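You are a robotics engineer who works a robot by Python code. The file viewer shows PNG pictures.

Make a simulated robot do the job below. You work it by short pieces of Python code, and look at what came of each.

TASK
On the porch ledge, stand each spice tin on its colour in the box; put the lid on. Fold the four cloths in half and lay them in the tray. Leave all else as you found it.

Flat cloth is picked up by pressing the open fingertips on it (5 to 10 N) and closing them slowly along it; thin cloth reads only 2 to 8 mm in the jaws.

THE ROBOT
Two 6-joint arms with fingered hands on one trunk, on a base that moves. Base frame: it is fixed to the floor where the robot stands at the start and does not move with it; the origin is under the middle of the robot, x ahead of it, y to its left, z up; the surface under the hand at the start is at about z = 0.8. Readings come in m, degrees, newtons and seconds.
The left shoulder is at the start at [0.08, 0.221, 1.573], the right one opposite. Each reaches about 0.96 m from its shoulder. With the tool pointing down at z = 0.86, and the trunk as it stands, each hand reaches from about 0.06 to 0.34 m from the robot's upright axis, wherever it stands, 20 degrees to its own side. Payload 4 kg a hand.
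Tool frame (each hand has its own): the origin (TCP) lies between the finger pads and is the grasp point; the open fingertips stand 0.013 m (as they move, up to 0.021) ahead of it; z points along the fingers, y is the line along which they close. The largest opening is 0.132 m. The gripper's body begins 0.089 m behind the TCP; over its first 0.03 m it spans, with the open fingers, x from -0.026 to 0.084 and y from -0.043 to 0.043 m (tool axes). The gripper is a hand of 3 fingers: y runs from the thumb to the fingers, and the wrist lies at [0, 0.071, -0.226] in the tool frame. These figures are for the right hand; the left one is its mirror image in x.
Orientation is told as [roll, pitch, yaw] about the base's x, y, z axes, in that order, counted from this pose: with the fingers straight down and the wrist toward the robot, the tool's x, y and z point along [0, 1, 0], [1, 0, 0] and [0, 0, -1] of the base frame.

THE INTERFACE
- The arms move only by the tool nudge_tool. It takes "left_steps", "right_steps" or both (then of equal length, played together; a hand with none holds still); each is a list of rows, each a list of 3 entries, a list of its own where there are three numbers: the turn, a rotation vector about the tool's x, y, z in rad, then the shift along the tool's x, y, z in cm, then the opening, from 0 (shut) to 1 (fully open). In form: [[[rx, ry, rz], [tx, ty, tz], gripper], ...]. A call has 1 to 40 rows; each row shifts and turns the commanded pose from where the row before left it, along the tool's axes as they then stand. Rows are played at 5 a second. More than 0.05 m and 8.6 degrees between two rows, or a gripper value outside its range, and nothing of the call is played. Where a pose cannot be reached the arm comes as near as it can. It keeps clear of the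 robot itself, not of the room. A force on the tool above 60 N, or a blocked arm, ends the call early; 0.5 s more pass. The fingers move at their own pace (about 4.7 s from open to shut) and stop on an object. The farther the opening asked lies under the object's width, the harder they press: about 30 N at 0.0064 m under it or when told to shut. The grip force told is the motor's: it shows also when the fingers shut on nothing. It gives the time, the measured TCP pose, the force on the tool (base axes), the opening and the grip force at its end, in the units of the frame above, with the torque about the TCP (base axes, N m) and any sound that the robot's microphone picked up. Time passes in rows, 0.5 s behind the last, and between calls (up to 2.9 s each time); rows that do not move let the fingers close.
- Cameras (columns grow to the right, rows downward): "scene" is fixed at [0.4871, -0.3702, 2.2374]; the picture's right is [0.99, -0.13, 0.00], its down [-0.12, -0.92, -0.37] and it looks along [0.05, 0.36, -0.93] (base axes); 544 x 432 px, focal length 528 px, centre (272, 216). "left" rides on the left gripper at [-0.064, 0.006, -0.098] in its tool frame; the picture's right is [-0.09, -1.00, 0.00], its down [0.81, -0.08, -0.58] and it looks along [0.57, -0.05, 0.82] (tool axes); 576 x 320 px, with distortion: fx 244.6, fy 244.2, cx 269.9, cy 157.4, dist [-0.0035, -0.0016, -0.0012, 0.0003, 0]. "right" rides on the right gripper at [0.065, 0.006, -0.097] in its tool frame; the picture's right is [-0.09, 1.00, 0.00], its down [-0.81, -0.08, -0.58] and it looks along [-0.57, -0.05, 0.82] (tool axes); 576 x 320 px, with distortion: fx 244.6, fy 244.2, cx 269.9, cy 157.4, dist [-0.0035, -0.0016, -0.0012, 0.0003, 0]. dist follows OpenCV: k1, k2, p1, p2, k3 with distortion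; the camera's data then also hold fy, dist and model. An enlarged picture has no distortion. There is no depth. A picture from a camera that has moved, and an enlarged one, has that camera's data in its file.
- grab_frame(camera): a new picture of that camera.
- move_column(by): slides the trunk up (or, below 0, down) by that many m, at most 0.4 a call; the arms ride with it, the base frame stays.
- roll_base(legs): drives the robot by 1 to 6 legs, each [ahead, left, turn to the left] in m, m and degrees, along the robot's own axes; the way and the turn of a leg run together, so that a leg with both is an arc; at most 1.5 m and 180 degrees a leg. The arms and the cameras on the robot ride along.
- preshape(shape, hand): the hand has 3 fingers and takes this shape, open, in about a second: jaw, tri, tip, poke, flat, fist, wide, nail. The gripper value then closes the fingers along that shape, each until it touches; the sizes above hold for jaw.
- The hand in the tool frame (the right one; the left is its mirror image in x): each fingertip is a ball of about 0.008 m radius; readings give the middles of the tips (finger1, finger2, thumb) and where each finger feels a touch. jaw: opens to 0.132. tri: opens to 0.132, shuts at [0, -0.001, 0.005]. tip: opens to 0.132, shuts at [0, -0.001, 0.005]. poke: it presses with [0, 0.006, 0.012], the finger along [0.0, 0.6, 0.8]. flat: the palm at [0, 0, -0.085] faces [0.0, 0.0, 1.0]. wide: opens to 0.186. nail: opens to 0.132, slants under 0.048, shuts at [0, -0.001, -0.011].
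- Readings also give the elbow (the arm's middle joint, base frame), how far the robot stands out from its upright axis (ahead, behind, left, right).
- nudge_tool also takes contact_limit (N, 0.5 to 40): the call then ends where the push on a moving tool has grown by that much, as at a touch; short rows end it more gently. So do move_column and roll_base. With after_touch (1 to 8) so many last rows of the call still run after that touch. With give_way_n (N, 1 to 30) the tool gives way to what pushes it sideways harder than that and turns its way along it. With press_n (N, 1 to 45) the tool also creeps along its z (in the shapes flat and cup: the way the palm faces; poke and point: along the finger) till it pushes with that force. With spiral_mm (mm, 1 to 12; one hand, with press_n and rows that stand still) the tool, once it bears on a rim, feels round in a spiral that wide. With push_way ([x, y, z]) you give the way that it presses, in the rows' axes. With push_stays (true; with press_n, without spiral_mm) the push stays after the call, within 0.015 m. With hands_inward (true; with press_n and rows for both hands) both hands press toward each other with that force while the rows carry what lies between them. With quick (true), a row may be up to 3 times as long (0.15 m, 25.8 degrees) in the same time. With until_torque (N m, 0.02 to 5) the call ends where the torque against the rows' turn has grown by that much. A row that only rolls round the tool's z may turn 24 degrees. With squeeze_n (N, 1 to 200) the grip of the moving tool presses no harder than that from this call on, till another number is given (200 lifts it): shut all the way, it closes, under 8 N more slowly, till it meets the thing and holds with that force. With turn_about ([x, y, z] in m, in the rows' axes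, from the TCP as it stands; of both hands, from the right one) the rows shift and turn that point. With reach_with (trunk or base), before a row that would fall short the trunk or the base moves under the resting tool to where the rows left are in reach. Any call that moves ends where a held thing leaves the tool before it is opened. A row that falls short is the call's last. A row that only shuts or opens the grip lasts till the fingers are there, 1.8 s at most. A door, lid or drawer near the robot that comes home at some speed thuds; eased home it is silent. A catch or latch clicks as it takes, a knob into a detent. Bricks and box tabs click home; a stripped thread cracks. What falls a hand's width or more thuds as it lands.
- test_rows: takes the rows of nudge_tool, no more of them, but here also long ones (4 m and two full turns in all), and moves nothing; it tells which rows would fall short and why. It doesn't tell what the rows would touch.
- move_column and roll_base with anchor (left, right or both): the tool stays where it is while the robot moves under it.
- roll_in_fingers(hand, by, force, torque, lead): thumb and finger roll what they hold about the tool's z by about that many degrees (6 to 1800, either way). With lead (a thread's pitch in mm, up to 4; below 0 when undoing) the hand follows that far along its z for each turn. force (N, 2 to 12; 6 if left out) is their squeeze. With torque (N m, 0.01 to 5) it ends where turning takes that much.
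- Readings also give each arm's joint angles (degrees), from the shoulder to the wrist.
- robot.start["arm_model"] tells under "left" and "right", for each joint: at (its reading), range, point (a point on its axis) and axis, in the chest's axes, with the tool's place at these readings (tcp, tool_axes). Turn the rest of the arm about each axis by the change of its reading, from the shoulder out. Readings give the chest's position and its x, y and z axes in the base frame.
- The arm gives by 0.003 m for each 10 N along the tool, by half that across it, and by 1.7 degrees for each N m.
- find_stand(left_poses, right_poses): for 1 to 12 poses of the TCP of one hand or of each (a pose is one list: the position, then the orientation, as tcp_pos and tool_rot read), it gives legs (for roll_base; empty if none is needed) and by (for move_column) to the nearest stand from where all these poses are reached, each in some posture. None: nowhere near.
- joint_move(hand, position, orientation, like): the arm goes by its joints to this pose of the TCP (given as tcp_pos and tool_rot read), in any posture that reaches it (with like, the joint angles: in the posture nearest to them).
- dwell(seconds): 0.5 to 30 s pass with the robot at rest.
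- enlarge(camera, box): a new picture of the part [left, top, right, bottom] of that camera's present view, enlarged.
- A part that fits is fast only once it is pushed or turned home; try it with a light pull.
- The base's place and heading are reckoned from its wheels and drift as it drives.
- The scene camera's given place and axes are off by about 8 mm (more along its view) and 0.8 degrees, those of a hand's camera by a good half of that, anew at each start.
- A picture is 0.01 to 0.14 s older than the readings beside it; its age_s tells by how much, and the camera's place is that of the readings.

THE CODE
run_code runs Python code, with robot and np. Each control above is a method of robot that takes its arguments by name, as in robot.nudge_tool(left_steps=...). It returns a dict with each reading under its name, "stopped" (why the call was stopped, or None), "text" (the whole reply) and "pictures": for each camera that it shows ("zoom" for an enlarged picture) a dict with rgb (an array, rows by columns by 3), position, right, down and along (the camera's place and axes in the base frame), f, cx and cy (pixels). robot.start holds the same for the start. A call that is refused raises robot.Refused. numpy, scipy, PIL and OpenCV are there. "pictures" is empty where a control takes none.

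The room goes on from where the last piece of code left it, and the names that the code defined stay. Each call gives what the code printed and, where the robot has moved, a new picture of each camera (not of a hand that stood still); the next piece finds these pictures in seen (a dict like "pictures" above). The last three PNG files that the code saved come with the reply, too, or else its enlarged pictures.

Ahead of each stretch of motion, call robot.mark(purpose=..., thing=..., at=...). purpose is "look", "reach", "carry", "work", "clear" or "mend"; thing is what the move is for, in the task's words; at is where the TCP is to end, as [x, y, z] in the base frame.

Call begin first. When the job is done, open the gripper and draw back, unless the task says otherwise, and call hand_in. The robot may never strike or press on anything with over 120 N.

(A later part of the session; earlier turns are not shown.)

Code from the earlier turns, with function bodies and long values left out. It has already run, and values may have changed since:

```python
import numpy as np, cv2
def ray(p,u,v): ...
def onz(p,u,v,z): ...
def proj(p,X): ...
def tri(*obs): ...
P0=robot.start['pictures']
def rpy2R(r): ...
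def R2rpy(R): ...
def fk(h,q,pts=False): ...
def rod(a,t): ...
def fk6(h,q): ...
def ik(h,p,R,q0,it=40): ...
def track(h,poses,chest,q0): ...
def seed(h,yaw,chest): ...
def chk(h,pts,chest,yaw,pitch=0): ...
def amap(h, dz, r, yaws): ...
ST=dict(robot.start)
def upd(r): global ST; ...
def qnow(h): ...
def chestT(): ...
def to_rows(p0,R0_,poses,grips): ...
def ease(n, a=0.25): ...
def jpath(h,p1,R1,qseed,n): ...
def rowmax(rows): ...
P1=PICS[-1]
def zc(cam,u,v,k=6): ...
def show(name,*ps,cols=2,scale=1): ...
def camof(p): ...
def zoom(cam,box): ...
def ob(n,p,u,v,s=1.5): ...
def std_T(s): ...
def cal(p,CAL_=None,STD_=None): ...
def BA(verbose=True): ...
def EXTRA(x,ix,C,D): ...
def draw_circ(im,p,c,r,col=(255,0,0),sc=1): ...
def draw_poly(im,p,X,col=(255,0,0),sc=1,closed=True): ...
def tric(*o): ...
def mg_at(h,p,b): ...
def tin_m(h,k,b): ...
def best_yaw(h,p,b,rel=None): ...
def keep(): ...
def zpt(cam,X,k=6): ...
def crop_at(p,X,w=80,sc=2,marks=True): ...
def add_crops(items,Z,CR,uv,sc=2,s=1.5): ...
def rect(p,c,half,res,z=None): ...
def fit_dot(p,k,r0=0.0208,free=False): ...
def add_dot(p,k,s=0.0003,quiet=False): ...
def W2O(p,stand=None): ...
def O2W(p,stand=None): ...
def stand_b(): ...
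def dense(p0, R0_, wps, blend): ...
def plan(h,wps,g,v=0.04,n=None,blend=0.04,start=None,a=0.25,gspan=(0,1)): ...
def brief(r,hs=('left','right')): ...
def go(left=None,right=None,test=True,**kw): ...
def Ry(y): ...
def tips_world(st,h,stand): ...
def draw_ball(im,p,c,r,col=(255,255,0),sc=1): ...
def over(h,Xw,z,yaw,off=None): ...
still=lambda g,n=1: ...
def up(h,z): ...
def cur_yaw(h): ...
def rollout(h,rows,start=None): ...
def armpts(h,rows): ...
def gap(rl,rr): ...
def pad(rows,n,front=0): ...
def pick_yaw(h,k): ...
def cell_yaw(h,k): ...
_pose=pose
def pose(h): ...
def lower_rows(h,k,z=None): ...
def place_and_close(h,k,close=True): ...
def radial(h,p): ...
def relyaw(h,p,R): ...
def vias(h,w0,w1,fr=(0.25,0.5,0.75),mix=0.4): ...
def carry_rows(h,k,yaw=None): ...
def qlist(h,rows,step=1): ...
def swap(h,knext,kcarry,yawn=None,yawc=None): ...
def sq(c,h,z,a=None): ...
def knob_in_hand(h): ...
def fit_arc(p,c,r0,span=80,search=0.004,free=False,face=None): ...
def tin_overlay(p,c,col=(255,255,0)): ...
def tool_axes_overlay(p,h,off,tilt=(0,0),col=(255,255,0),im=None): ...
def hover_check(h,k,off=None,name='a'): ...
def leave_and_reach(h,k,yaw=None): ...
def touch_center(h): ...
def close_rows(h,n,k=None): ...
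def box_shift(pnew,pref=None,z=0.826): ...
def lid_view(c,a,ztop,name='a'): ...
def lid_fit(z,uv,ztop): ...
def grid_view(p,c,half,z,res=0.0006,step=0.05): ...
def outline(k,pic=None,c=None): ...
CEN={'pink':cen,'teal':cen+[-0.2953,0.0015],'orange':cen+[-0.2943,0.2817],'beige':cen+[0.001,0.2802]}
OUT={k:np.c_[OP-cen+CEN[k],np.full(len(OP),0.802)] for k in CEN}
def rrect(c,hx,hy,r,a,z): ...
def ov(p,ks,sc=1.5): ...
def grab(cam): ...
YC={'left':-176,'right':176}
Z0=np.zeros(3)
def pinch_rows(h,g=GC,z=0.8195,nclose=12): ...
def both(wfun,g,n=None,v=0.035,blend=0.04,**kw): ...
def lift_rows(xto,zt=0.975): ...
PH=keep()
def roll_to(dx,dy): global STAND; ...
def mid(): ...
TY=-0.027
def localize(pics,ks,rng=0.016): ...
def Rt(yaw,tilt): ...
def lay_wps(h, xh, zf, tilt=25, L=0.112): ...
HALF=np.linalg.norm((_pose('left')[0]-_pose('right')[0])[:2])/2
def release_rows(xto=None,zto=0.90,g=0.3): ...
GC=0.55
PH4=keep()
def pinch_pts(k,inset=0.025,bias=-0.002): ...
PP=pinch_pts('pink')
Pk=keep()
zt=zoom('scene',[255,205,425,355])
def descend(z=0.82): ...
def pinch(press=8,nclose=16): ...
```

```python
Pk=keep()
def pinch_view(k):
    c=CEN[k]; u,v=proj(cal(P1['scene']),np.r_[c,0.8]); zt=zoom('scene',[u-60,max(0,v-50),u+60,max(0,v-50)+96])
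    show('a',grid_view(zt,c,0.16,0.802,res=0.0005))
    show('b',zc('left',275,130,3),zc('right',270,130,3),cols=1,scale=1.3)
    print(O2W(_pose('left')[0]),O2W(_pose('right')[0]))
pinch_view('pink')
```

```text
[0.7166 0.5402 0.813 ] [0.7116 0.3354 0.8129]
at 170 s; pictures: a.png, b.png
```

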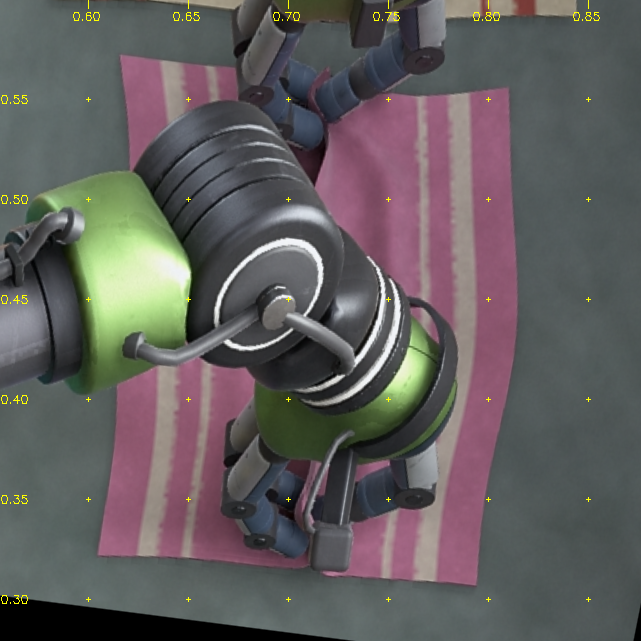

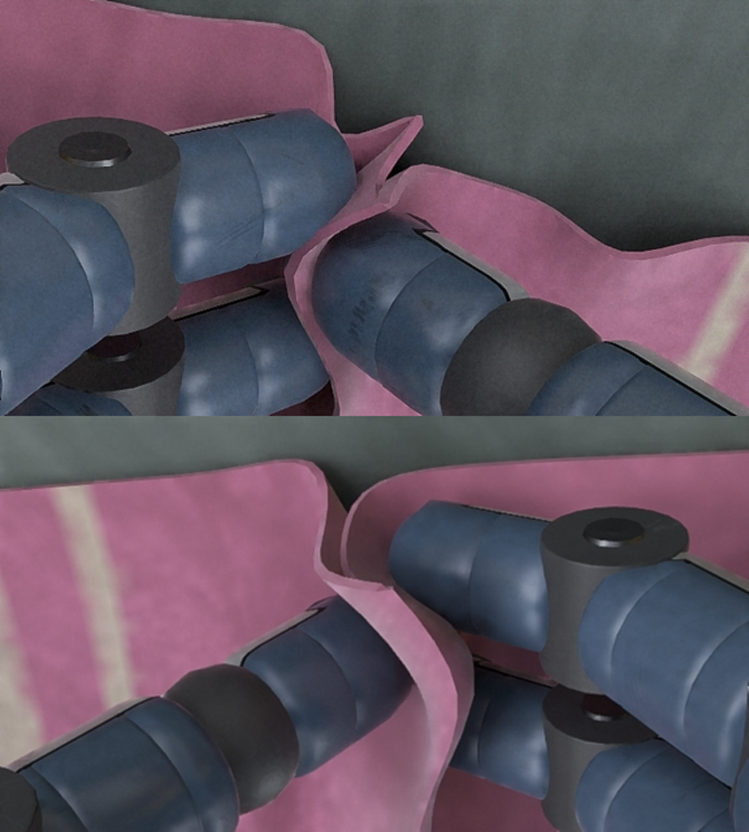

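```python
def lift_rows(xto,zt=0.968):
    def wf(h):
        p,R=pose(h); return [(np.r_[p[:2],0.94],Ry(YC[h])),(np.array([p[0]+0.06,p[1],zt]),Ry(YC[h])),(np.array([xto,p[1],zt]),Ry(YC[h]))] if xto>p[0]+0.1 else [(np.r_[p[:2],zt],Ry(YC[h]))]
    return both(wf,0,v=0.03,blend=0.03)
a=lift_rows(0.72,0.972)
robot.mark(purpose='work',thing='pink cloth (lift by its middle line, folding it in half)',at=[0.716,0.329,0.968])
r=go(**a)
```

```text
t 172.4 stopped None
left [0.7229, 0.5347, 0.9683] [0.2, -0.3, -175.8] F [-0.4, -0.9, -0.6] T [0.03, -0.08, 0.0] w 0.008 gf 19.6 q [ -13.    6.  107.  -12.  -75. -163.]
right [0.716, 0.3287, 0.9683] [0.2, 0.1, 175.9] F [-0.5, 0.2, -0.5] T [0.01, -0.09, -0.02] w 0.011 gf 19.8 q [ -22.    8.  105.  -16.  -76. -156.]
  chest [0.1747, 0.4062, 1.4623]
at 172 s; pictures: scene, right, left
```

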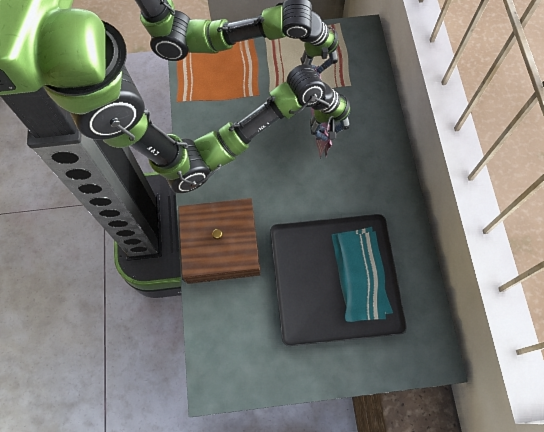

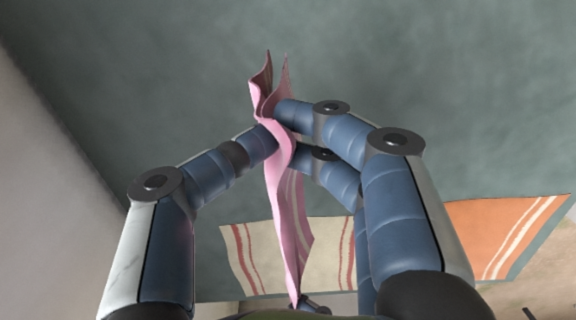

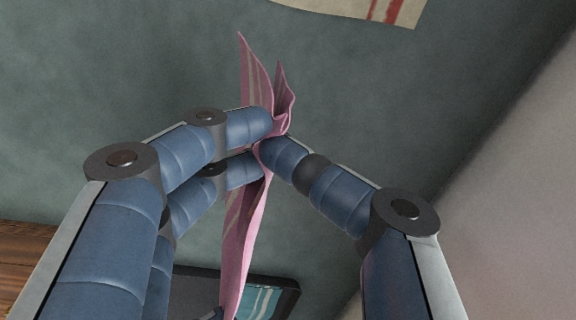

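```python
robot.mark(purpose='carry',thing='folded pink cloth',at=[0.60,-0.13,0.83])
r=roll_to(0.0,TY-mid()[1])
```

```text
t 175.6 stopped None
left [0.72, 0.0873, 0.9678] [-0.1, -0.3, -176.2] F [-0.3, -1.0, -0.5] T [0.06, -0.06, 0.03] w 0.008 gf 19.8 q [ -13.    6.  107.  -12.  -75. -164.]
right [0.7138, -0.1184, 0.9685] [0.1, 0.1, 176.1] F [-0.7, 0.9, -0.5] T [-0.07, -0.13, -0.01] w 0.011 gf 20.0 q [ -21.    8.  105.  -16.  -76. -156.]
  chest [0.1721, -0.0411, 1.4623]
[0.1667, -0.0438, -0.6]
at 176 s; pictures: scene, right, left
```

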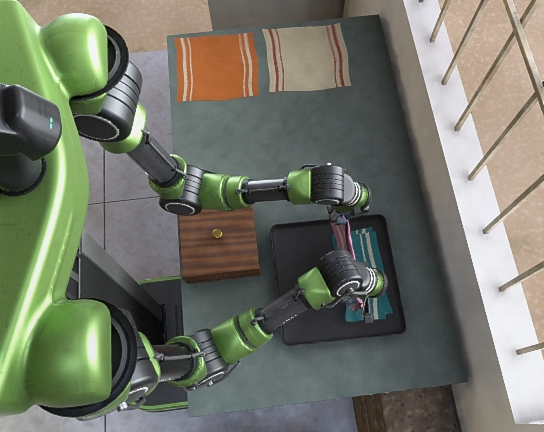

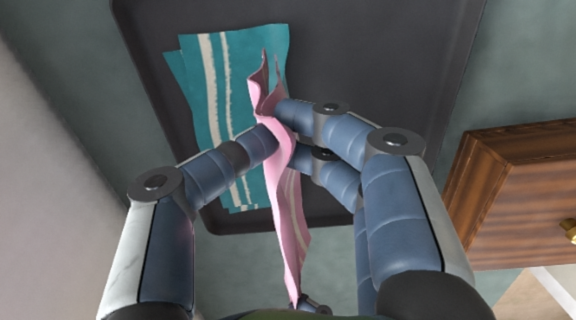

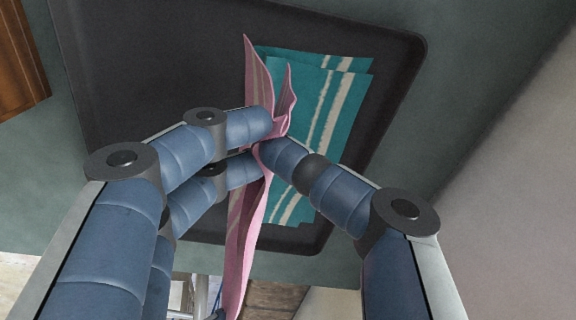

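```python
Pk=keep(); localize([Pk['left'],Pk['right']],['tray'])
show('a',ov(Pk['left'],['tray']),ov(Pk['right'],['tray']),cols=1)
def lay_wps(h,xh,zf,tilt=25,L=0.103):
    s=1 if h=='left' else -1; half=HALF
    def P(x,z): 
        a=np.radians(-1.0); c=np.array([x,TY-(x-0.69)*0.02]); return W2O([c[0]-np.sin(a)*s*half,c[1]+np.cos(a)*s*half,z])
    return [(P(xh+0.018,zf+L+0.04),Rt(YC[h],0)),(P(xh-0.022,zf+L-0.004),Rt(YC[h],6)),(P(xh-L,zf+0.025),Rt(YC[h],tilt))]
HALF=np.linalg.norm((_pose('left')[0]-_pose('right')[0])[:2])/2
a=both(lambda h:lay_wps(h,0.694,0.805,L=0.10),0,v=0.02,blend=0.02)
print(HALF,len(a['left']),gap(a['left'],a['right'])); print(robot.test_rows(left_steps=a['left'],right_steps=a['right'])['text'])
print('teal crest',tri((cal(PH4['left']),330,60),(cal(zt),*proj(cal(zt),[0.7155,0.102,0.808]))))
```

```text
stand [-2.8  5.8  5.9] -> [-0.5  6.1  5. ]
0.10289670791623996 14 (np.float64(0.196), 0, np.float64(8.8), np.float64(14.9))
every row is in reach
left fingertips at the last pose, as now bent (base frame): [[0.59, 0.082, 0.824], [0.59, 0.058, 0.825], [0.599, 0.071, 0.832]]
right fingertips at the last pose, as now bent (base frame): [[0.584, -0.147, 0.823], [0.587, -0.123, 0.824], [0.596, -0.136, 0.833]]
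teal crest (array([0.7145, 0.1009, 0.811 ]), [0.0005, 0.0005])
at 176 s; pictures: scene, a.png
```

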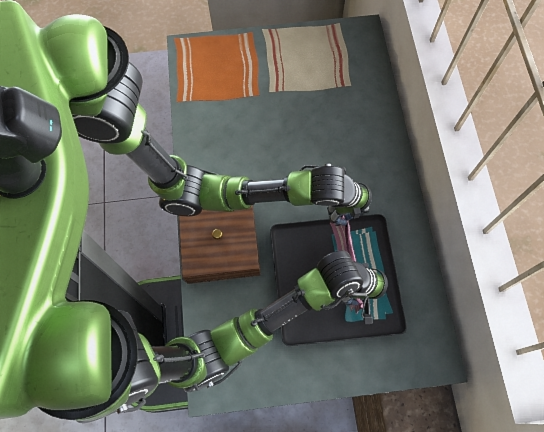

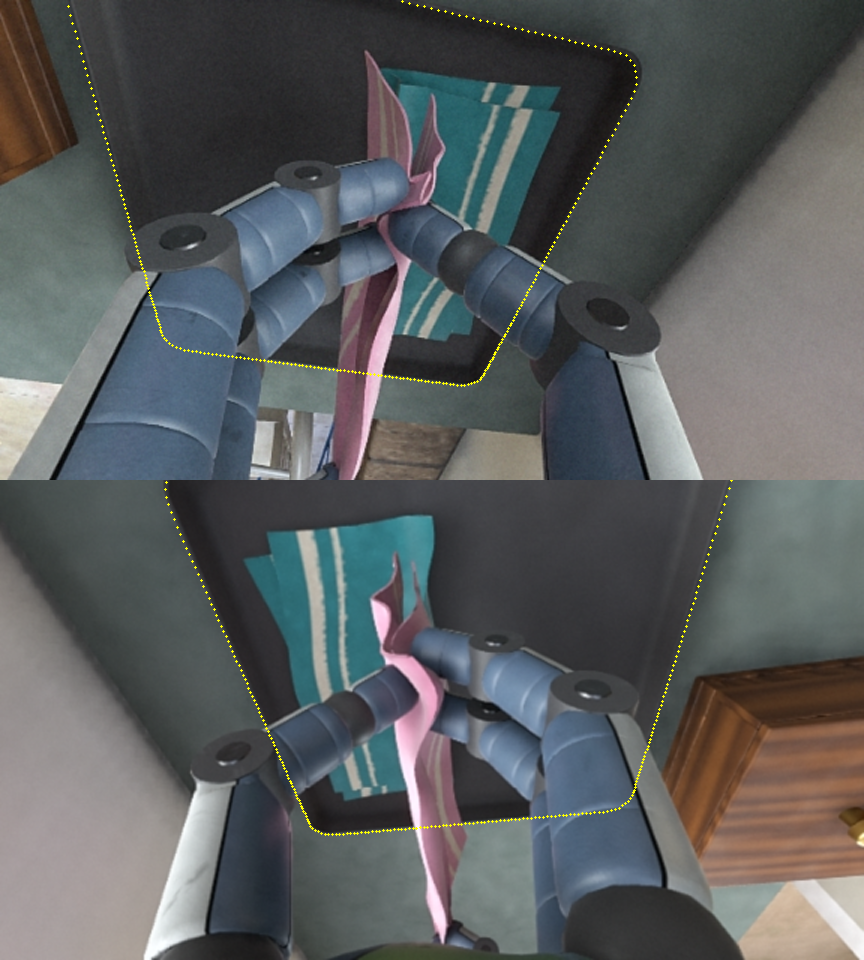

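```python
def lay_wps(h,xh,zf,tilt=25,L=0.10):
    s=1 if h=='left' else -1; half=HALF
    def P(x,z): 
        a=np.radians(-1.0); c=np.array([x,TY-(x-0.69)*0.02]); return W2O([c[0]-np.sin(a)*s*half,c[1]+np.cos(a)*s*half,z])
    return [(P(xh+0.03,zf+L+0.028),Rt(YC[h],14)),(P(xh-0.022,zf+L-0.002),Rt(YC[h],19)),(P(xh-L,zf+0.025),Rt(YC[h],tilt))]
a=both(lambda h:lay_wps(h,0.694,0.805,L=0.10),0,v=0.018,blend=0.015)
print(len(a['left']),rowmax(a['left']),gap(a['left'],a['right']))
r=go(**a)
```

```text
18 (np.float64(1.6658517034923328), np.float64(3.181542396826287)) (np.float64(0.196), 0, np.float64(8.6), np.float64(15.7))
t 180.4 stopped None
left [0.5964, 0.0698, 0.8303] [1.7, 24.9, -175.7] F [-0.3, -0.4, 0.5] T [-0.06, -0.07, -0.01] w 0.0076 gf 20.2 q [ -30.  -23.  103.  -61.  -35. -107.]
right [0.5916, -0.1361, 0.8304] [-1.8, 24.8, 175.5] F [0.4, -0.6, -1.3] T [0.12, -0.06, 0.08] w 0.0103 gf 20.2 q [ -37.  -21.  102.  -62.  -40. -104.]
  chest [0.1699, -0.0446, 1.4623]
at 180 s; pictures: scene, right, left
```

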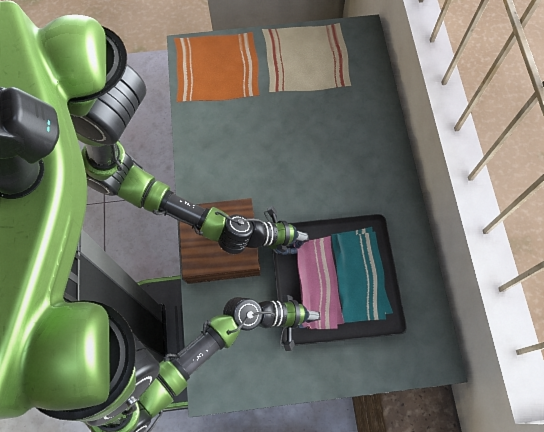

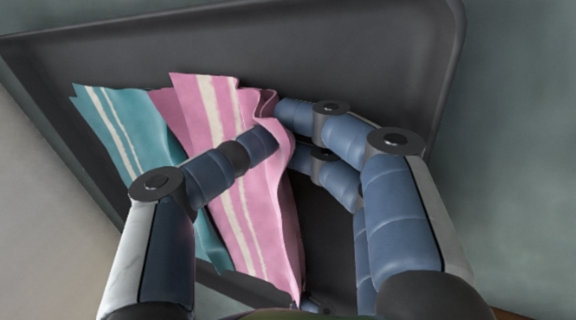

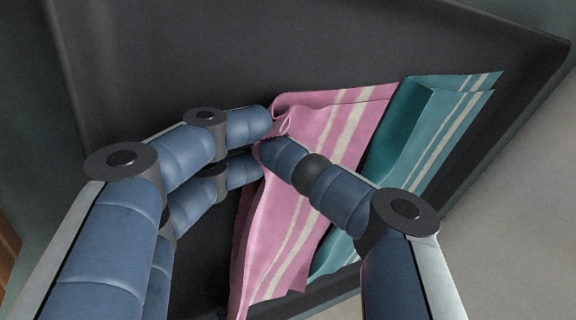

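```python
Pk=keep()
def release_rows(zs,back=0.04,zto=0.915,g=0.2,xto=None):
    def wf(h):
        p,R=pose(h); x=p[0]-back if xto is None else xto
        return [(np.array([p[0]-0.012,p[1],zs-0.004]),Rt(YC[h],15)),(np.array([p[0]-back,p[1],zs]),Rt(YC[h],3)),(np.array([x,p[1],zto]),Rt(YC[h],0))]
    a=both(wf,(g,GC),v=0.02,blend=0.012,gspan=(0.7,1))
    return {h:still(g,1)+a[h] for h in a}
a=release_rows(0.848); print(len(a['left']),rowmax(a['left']))
robot.mark(purpose='clear',thing='folded pink cloth',at=[0.552,-0.136,0.915])
r=go(**a)
def tray_view(name='a'):
    zt=zoom('scene',[255,205,425,355]); show(name,grid_view(zt,np.array([0.69,-0.02]),0.2,0.808,res=0.0005)); return zt
zt=tray_view()
ztop=zoom('scene',[90,0,400,60])
show('b',cv2.resize(P0['left']['rgb'][230:320],None,fx=2,fy=2),cv2.resize(PH['right']['rgb'][200:320],None,fx=2,fy=2),ztop,cols=1)
```

```text
14 (np.float64(1.7357056463487512), np.float64(3.3149536004270215))
t 184.4 stopped None
left [0.5557, 0.0703, 0.9147] [0.0, 0.2, -175.9] F [0.0, 0.0, -0.3] T [-0.02, 0.01, 0.0] w 0.0726 gf 0.1 q [ -25.  -19.  123.  -20.  -69. -149.]
right [0.551, -0.1367, 0.9145] [-0.3, 0.1, 175.9] F [-0.3, 0.0, -0.3] T [0.01, -0.05, -0.01] w 0.0718 gf 0.1 q [ -30.  -17.  121.  -22.  -71. -145.]
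  chest [0.1701, -0.0446, 1.4623]
at 184 s; pictures: scene, right, left, a.png, b.png
```

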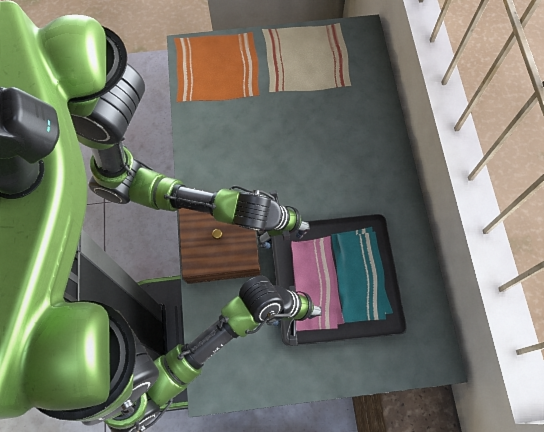

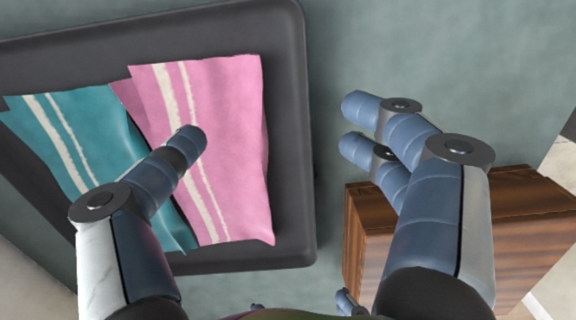

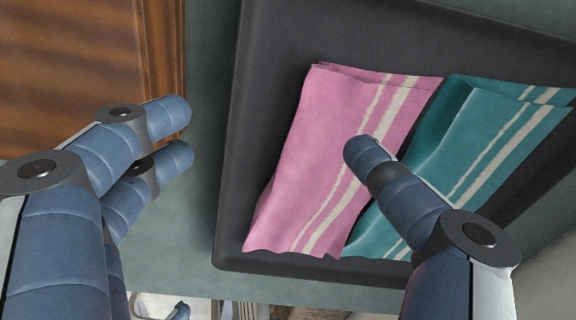

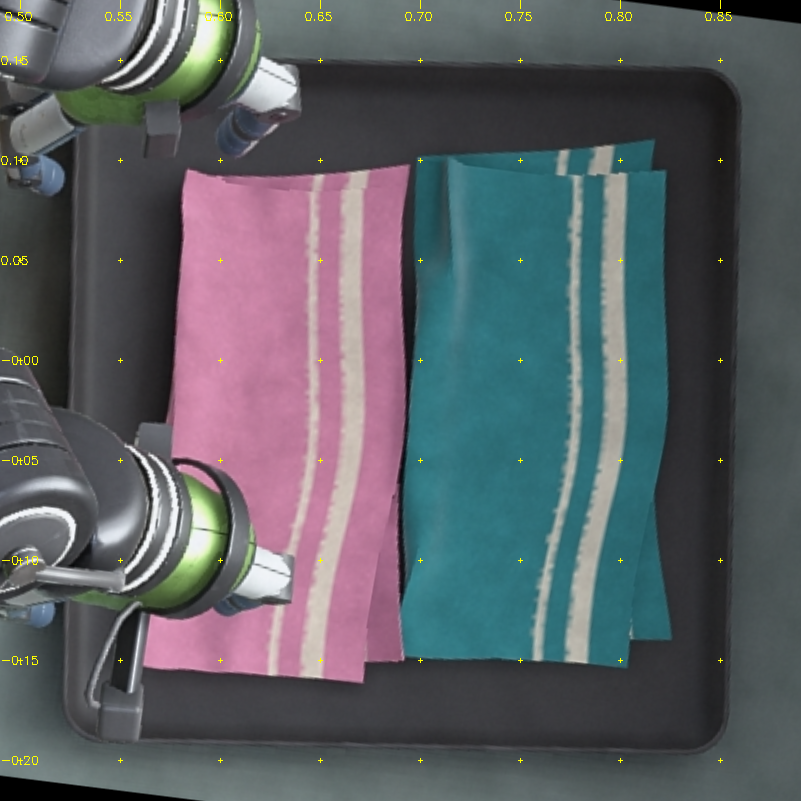

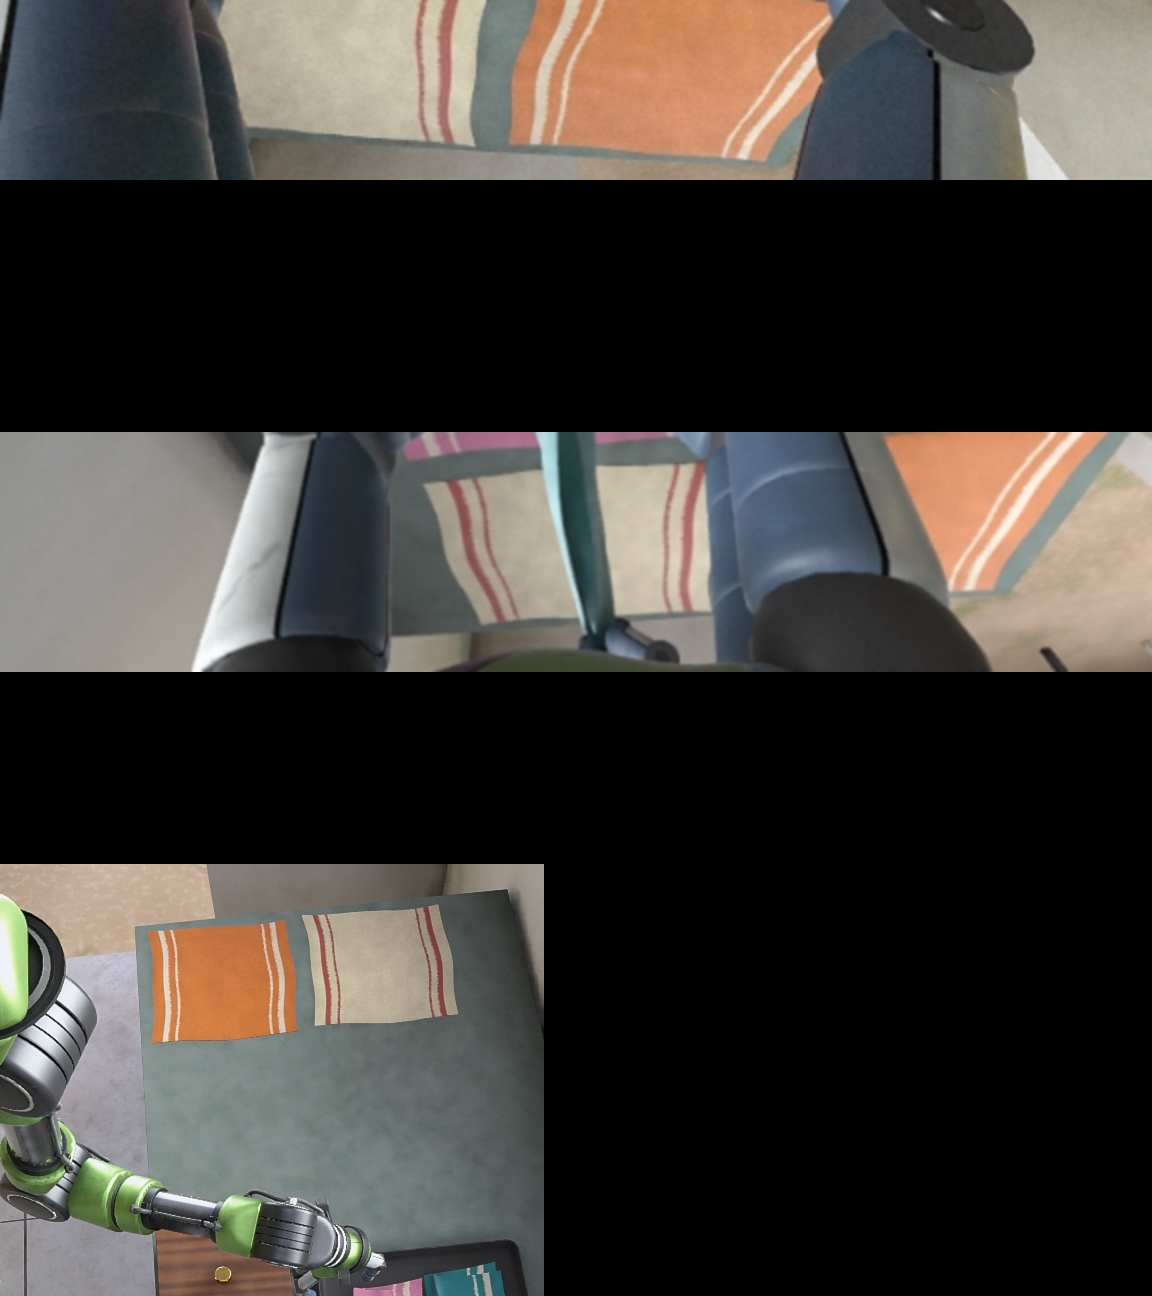

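```python
Pk=keep()
def isect(o1,d1,o2,d2):
    t=np.linalg.solve(np.c_[d1[:2],-d2[:2]],o2[:2]-o1[:2]); return o1+d1*t[0],o2+d2*t[1]
print(isect(*ray(cal(P0['left']),290.5,313),*ray(cal(ztop),211,27)))
print('corner',isect(*ray(cal(PH['right']),236,306),*ray(cal(ztop),445,15)))
print('floor edge',onz(cal(ztop),100,91,0))
```

```text
(array([0.4031, 1.3023, 0.6279]), array([0.4031, 1.3023, 0.3942]))
corner (array([0.9399, 1.1159, 0.6978]), array([0.9399, 1.1159, 0.5601]))
floor edge [0.0438 1.4686 0.    ]
at 184 s; pictures: none, as the robot has not moved
```

```python
BIAS={'left':np.array([-0.003,0,0]),'right':np.array([-0.009,0,0])}
PP=pinch_pts('orange'); PP={h:PP[h]+BIAS[h] for h in PP}; print(PP)
robot.mark(purpose='reach',thing='orange cloth',at=list(W2O(PP['right'])[:2])+[0.814])
r=roll_to(-0.045,(PP['left'][1]+PP['right'][1])/2-mid()[1])
```

```text
{'left': array([0.4196, 0.8209, 0.802 ]), 'right': array([0.4091, 0.6149, 0.802 ])}
t 188.3 stopped None
left [0.5033, 0.8117, 0.9148] [0.1, 0.2, -175.4] F [-0.7, 0.3, -0.4] T [-0.07, -0.13, 0.0] w 0.073 gf 0.0 q [ -25.  -19.  123.  -20.  -69. -149.]
right [0.5005, 0.6052, 0.9146] [-0.2, 0.1, 176.4] F [-0.5, 0.3, -0.1] T [-0.03, -0.09, 0.0] w 0.0722 gf 0.1 q [ -30.  -17.  121.  -22.  -71. -145.]
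  chest [0.1187, 0.6951, 1.4623]
[0.1175, 0.6924, -0.3]
at 188 s; pictures: scene, right, left
```

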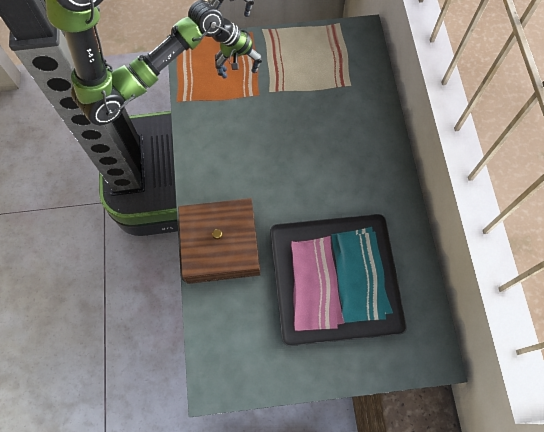

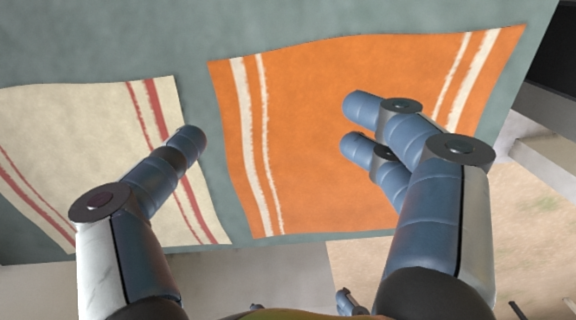

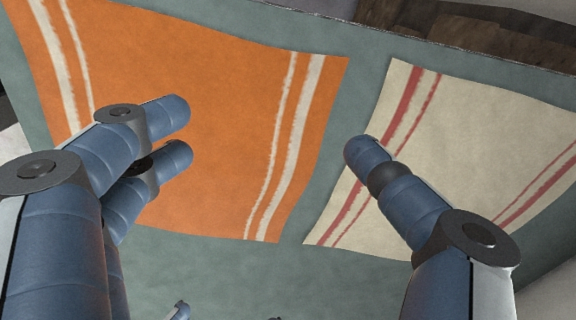

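```python
Pk=keep(); localize([Pk['left'],Pk['right']],['beige','orange'])
show('a',ov(Pk['left'],['beige','orange']),ov(Pk['right'],['beige','orange']),cols=1)
zt=tray_view('b')
```

```text
stand [-0.5  6.1  5. ] -> [-2.6  7.4  9.3]
at 188 s; pictures: a.png, b.png
```

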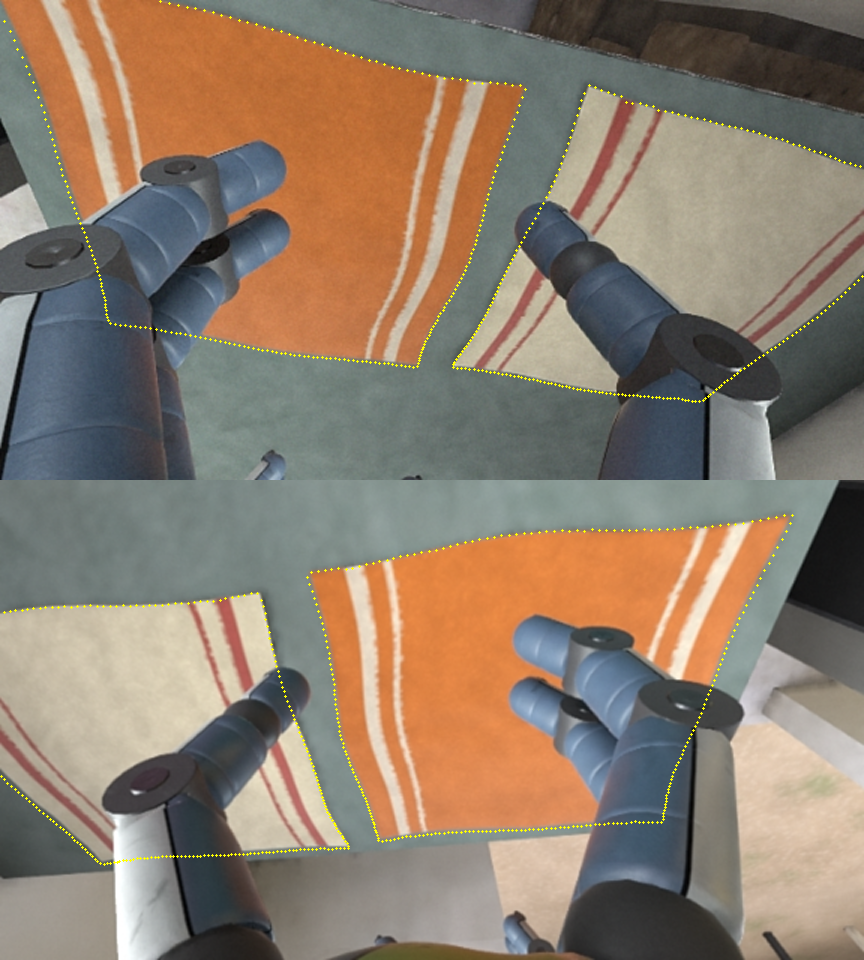

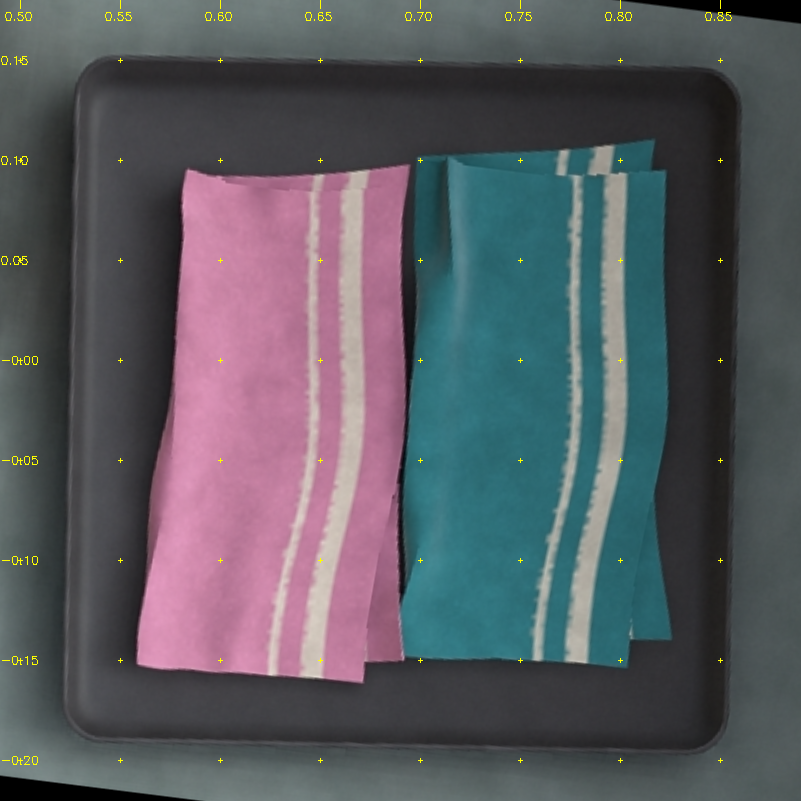

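```python
GC=0.5
r=descend()
robot.mark(purpose='work',thing='orange cloth (pinch up its middle line to fold it)',at=list(W2O(PP['right'])[:2])+[0.813])
r=pinch(nclose=14)
pinch_view('orange')
```

```text
t 191.4 stopped None
left [0.4285, 0.8136, 0.8202] [0.0, 0.2, -175.8] F [-0.5, 0.2, -0.2] T [-0.07, -0.08, 0.01] w 0.0654 gf 0.0 q [ -33.  -29.  113.  -29.  -54. -132.]
right [0.4168, 0.6083, 0.8203] [-0.2, 0.2, 175.9] F [-0.1, 0.2, 0.2] T [-0.03, -0.01, -0.01] w 0.065 gf 0.1 q [ -44.  -26.  112.  -33.  -60. -122.]
  chest [0.1181, 0.6917, 1.4623]
t 193.6 stopped stopped in row 7 (left hand): the held thing left the tool; the commanded pose is now the measured one
left [0.4284, 0.8133, 0.8149] [-0.2, -0.1, -175.9] F [1.4, 0.3, 5.8] T [-0.05, 0.02, -0.03] w 0.054 gf 0.0 q [ -33.  -28.  112.  -29.  -54. -132.]
right [0.4153, 0.6086, 0.8146] [-0.3, -0.3, 175.9] F [-3.4, -0.2, 4.1] T [0.01, 0.0, -0.01] w 0.0315 gf 6.7 q [ -44.  -26.  111.  -33.  -60. -122.]
  > stopped in row 7 (left hand): the held thing left the tool; the commanded pose is now the measured one
  chest [0.1174, 0.6916, 1.4624]
[[-0.0122, 0.0341, 0.005], [0.0122, 0.036, 0.0056], [0.0, -0.0359, 0.004]]
[[0.0119, 0.024, 0.0055], [-0.0117, 0.0228, 0.0046], [-0.0002, -0.0204, 0.0028]]
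[0.4191 0.819  0.8149] [0.4079 0.6142 0.8146]
at 194 s; pictures: scene, right, left, a.png, b.png
```

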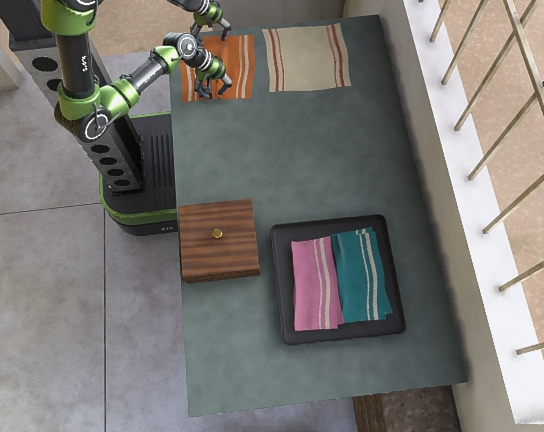

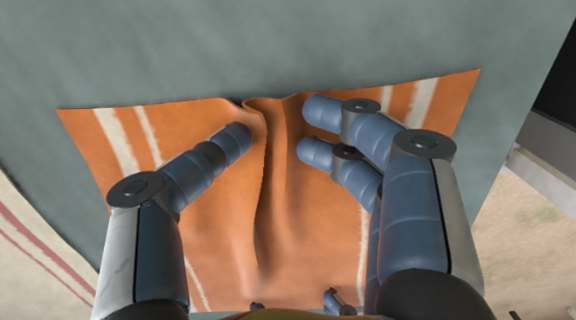

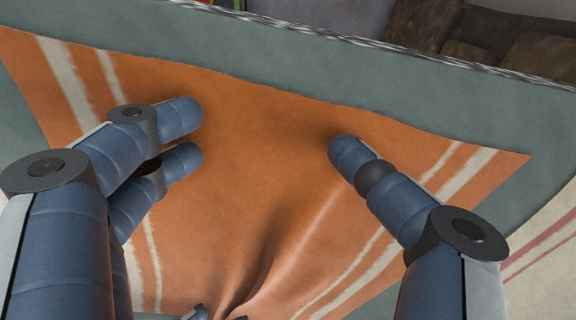

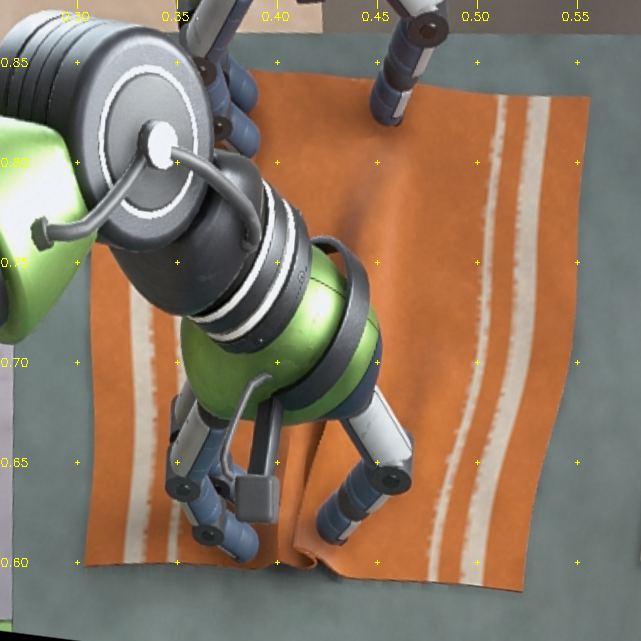

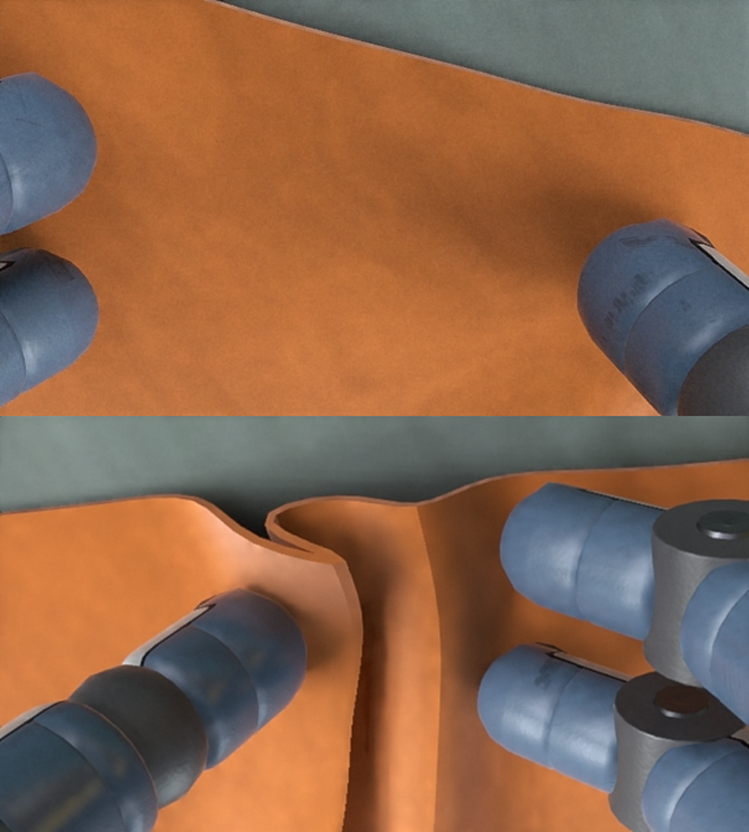

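```python
g0=ST['left_width']/0.132
rl=still(g0,2)+[[[0,0,0],[0,0,0],float(x)] for x in np.linspace(g0,0,10)[1:]]+still(0,1)
g1=ST['right_width']/0.132
rr=[[[0,0,0],[0,0,0],float(x)] for x in np.interp(np.arange(len(rl)),[1,7],[g1,0])]
r=go(left=rl,right=rr,press_n=9,squeeze_n=20)
for h in ('left','right'): print(r[h+'_fingertips'])
pinch_view('orange')
```

```text
t 203.8 stopped None
left [0.4263, 0.8139, 0.8124] [-0.2, -0.1, -175.9] F [-3.2, 0.5, 8.6] T [-0.02, 0.0, -0.01] w 0.0114 gf 20.1 q [ -33.  -28.  112.  -29.  -54. -132.]
right [0.4157, 0.6091, 0.8124] [-0.3, 0.0, 175.9] F [-3.2, 1.8, 10.1] T [-0.1, -0.03, -0.04] w 0.0106 gf 20.1 q [ -44.  -26.  110.  -33.  -60. -121.]
  chest [0.1157, 0.692, 1.4624]
[[-0.0125, 0.009, 0.0028], [0.0118, 0.0078, 0.0037], [-0.0002, -0.0069, 0.0013]]
[[0.0118, 0.0081, 0.0029], [-0.0119, 0.0089, 0.003], [0.0, -0.006, -0.0002]]
[0.417  0.8196 0.8124] [0.4083 0.6147 0.8124]
at 204 s; pictures: scene, right, left, a.png, b.png
```

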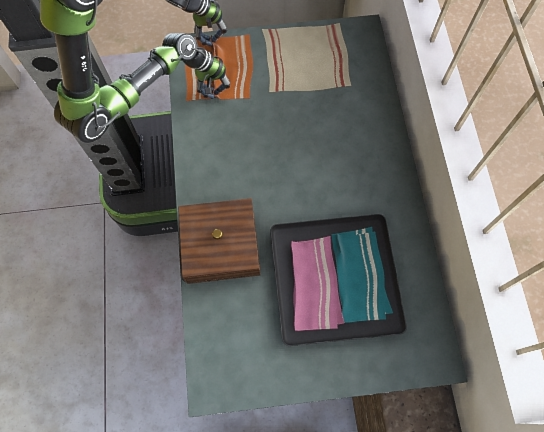

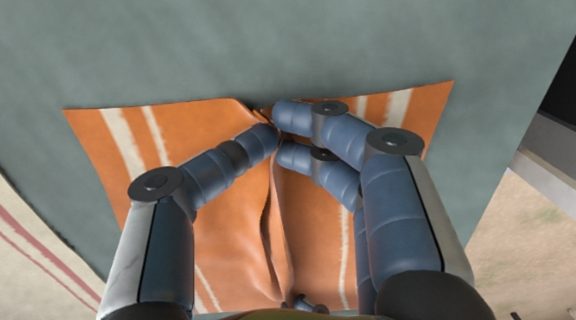

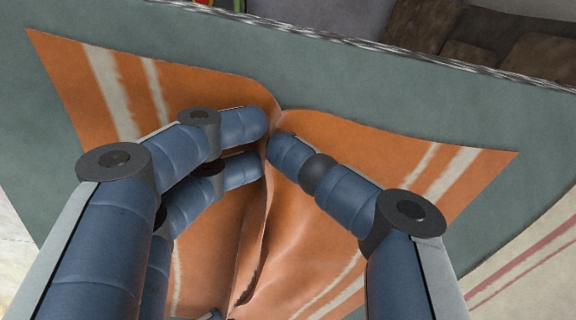

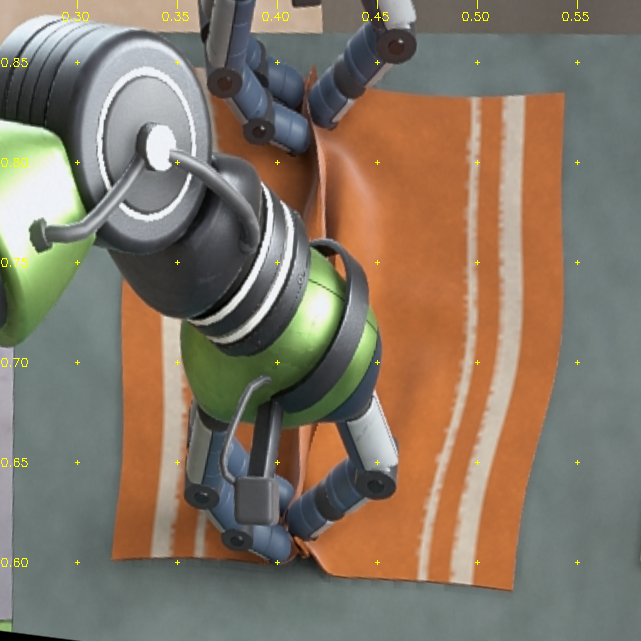

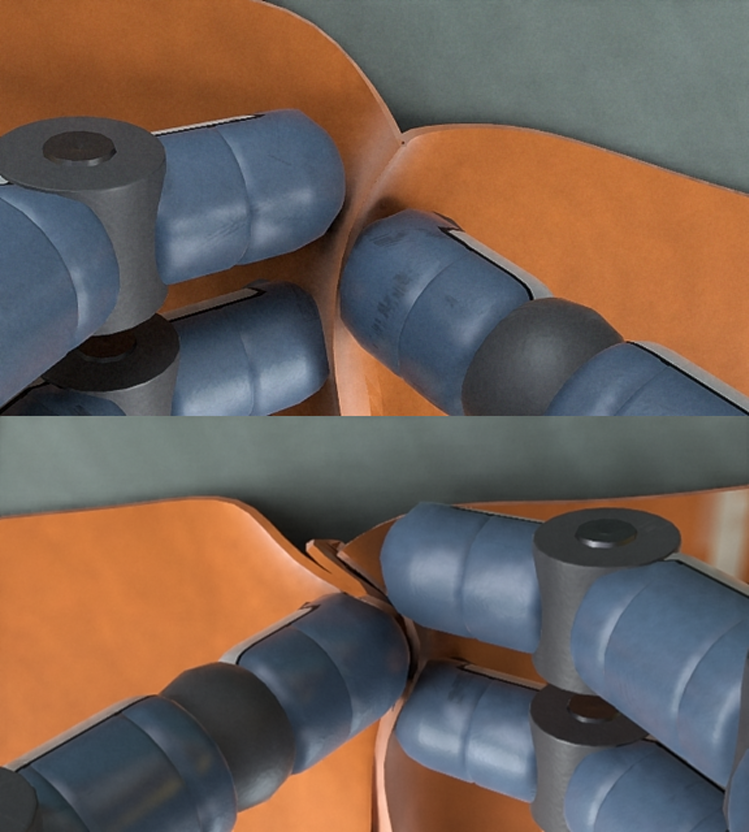

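```python
Pk=keep()
def halves(h,near,far,Pk):
    a=onz(cal(Pk[h]),*near,0.803); b=onz(cal(Pk[h]),*far,0.803); t=O2W(_pose(h)[0])
    print(h,'near',a,'far',b,'tcp',t,'len near %.3f far %.3f'%(t[0]-a[0],b[0]-t[0]))
halves('left',(26,29),(518,152),Pk); halves('right',(454,80),(63,109),Pk)
```

```text
left near [0.319  0.8511 0.803 ] far [0.5404 0.8363 0.803 ] tcp [0.417  0.8196 0.8124] len near 0.098 far 0.123
right near [0.3183 0.6    0.803 ] far [0.5125 0.5846 0.803 ] tcp [0.4083 0.6147 0.8124] len near 0.090 far 0.104
at 204 s; pictures: none, as the robot has not moved
```

```python
robot.mark(purpose='mend',thing='orange cloth (centre the pinch on its middle line)',at=list(_pose('right')[0][:2])+[0.813])
RG={'left':(0.21,1.3),'right':(0.145,0.9)}
def step_out(h):
    g,d=RG[h]
    return [[[0,0,0],[0,0,-0.35],0.10],[[0,0,0],[0,-d*0.4,-0.55],0.10+(g-0.1)*0.4],[[0,0,0],[0,-d*0.6,0],g]]+still(g,1)
r=go(left=step_out('left'),right=step_out('right'))
for h in ('left','right'): print(r[h+'_fingertips'])
pinch_view('orange')
```

```text
t 205.7 stopped None
left [0.44, 0.8141, 0.8179] [-0.1, -0.1, -175.8] F [-0.6, 0.0, 0.0] T [-0.03, -0.09, 0.02] w 0.0281 gf 0.0 q [ -31.  -27.  112.  -27.  -54. -135.]
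right [0.4255, 0.608, 0.8177] [-0.3, -0.1, 175.9] F [-0.5, 0.0, -0.4] T [-0.04, -0.06, 0.0] w 0.0186 gf 0.1 q [ -42.  -25.  111.  -32.  -60. -124.]
  chest [0.1181, 0.6917, 1.4623]
[[-0.0117, 0.0222, 0.0041], [0.0115, 0.0222, 0.0045], [-0.0005, -0.0234, 0.0036]]
[[0.0128, 0.0166, 0.0045], [-0.0124, 0.0183, 0.0047], [0.0003, -0.0192, 0.0047]]
[0.4307 0.8199 0.8179] [0.4181 0.6137 0.8177]
at 206 s; pictures: scene, right, left, a.png, b.png
```

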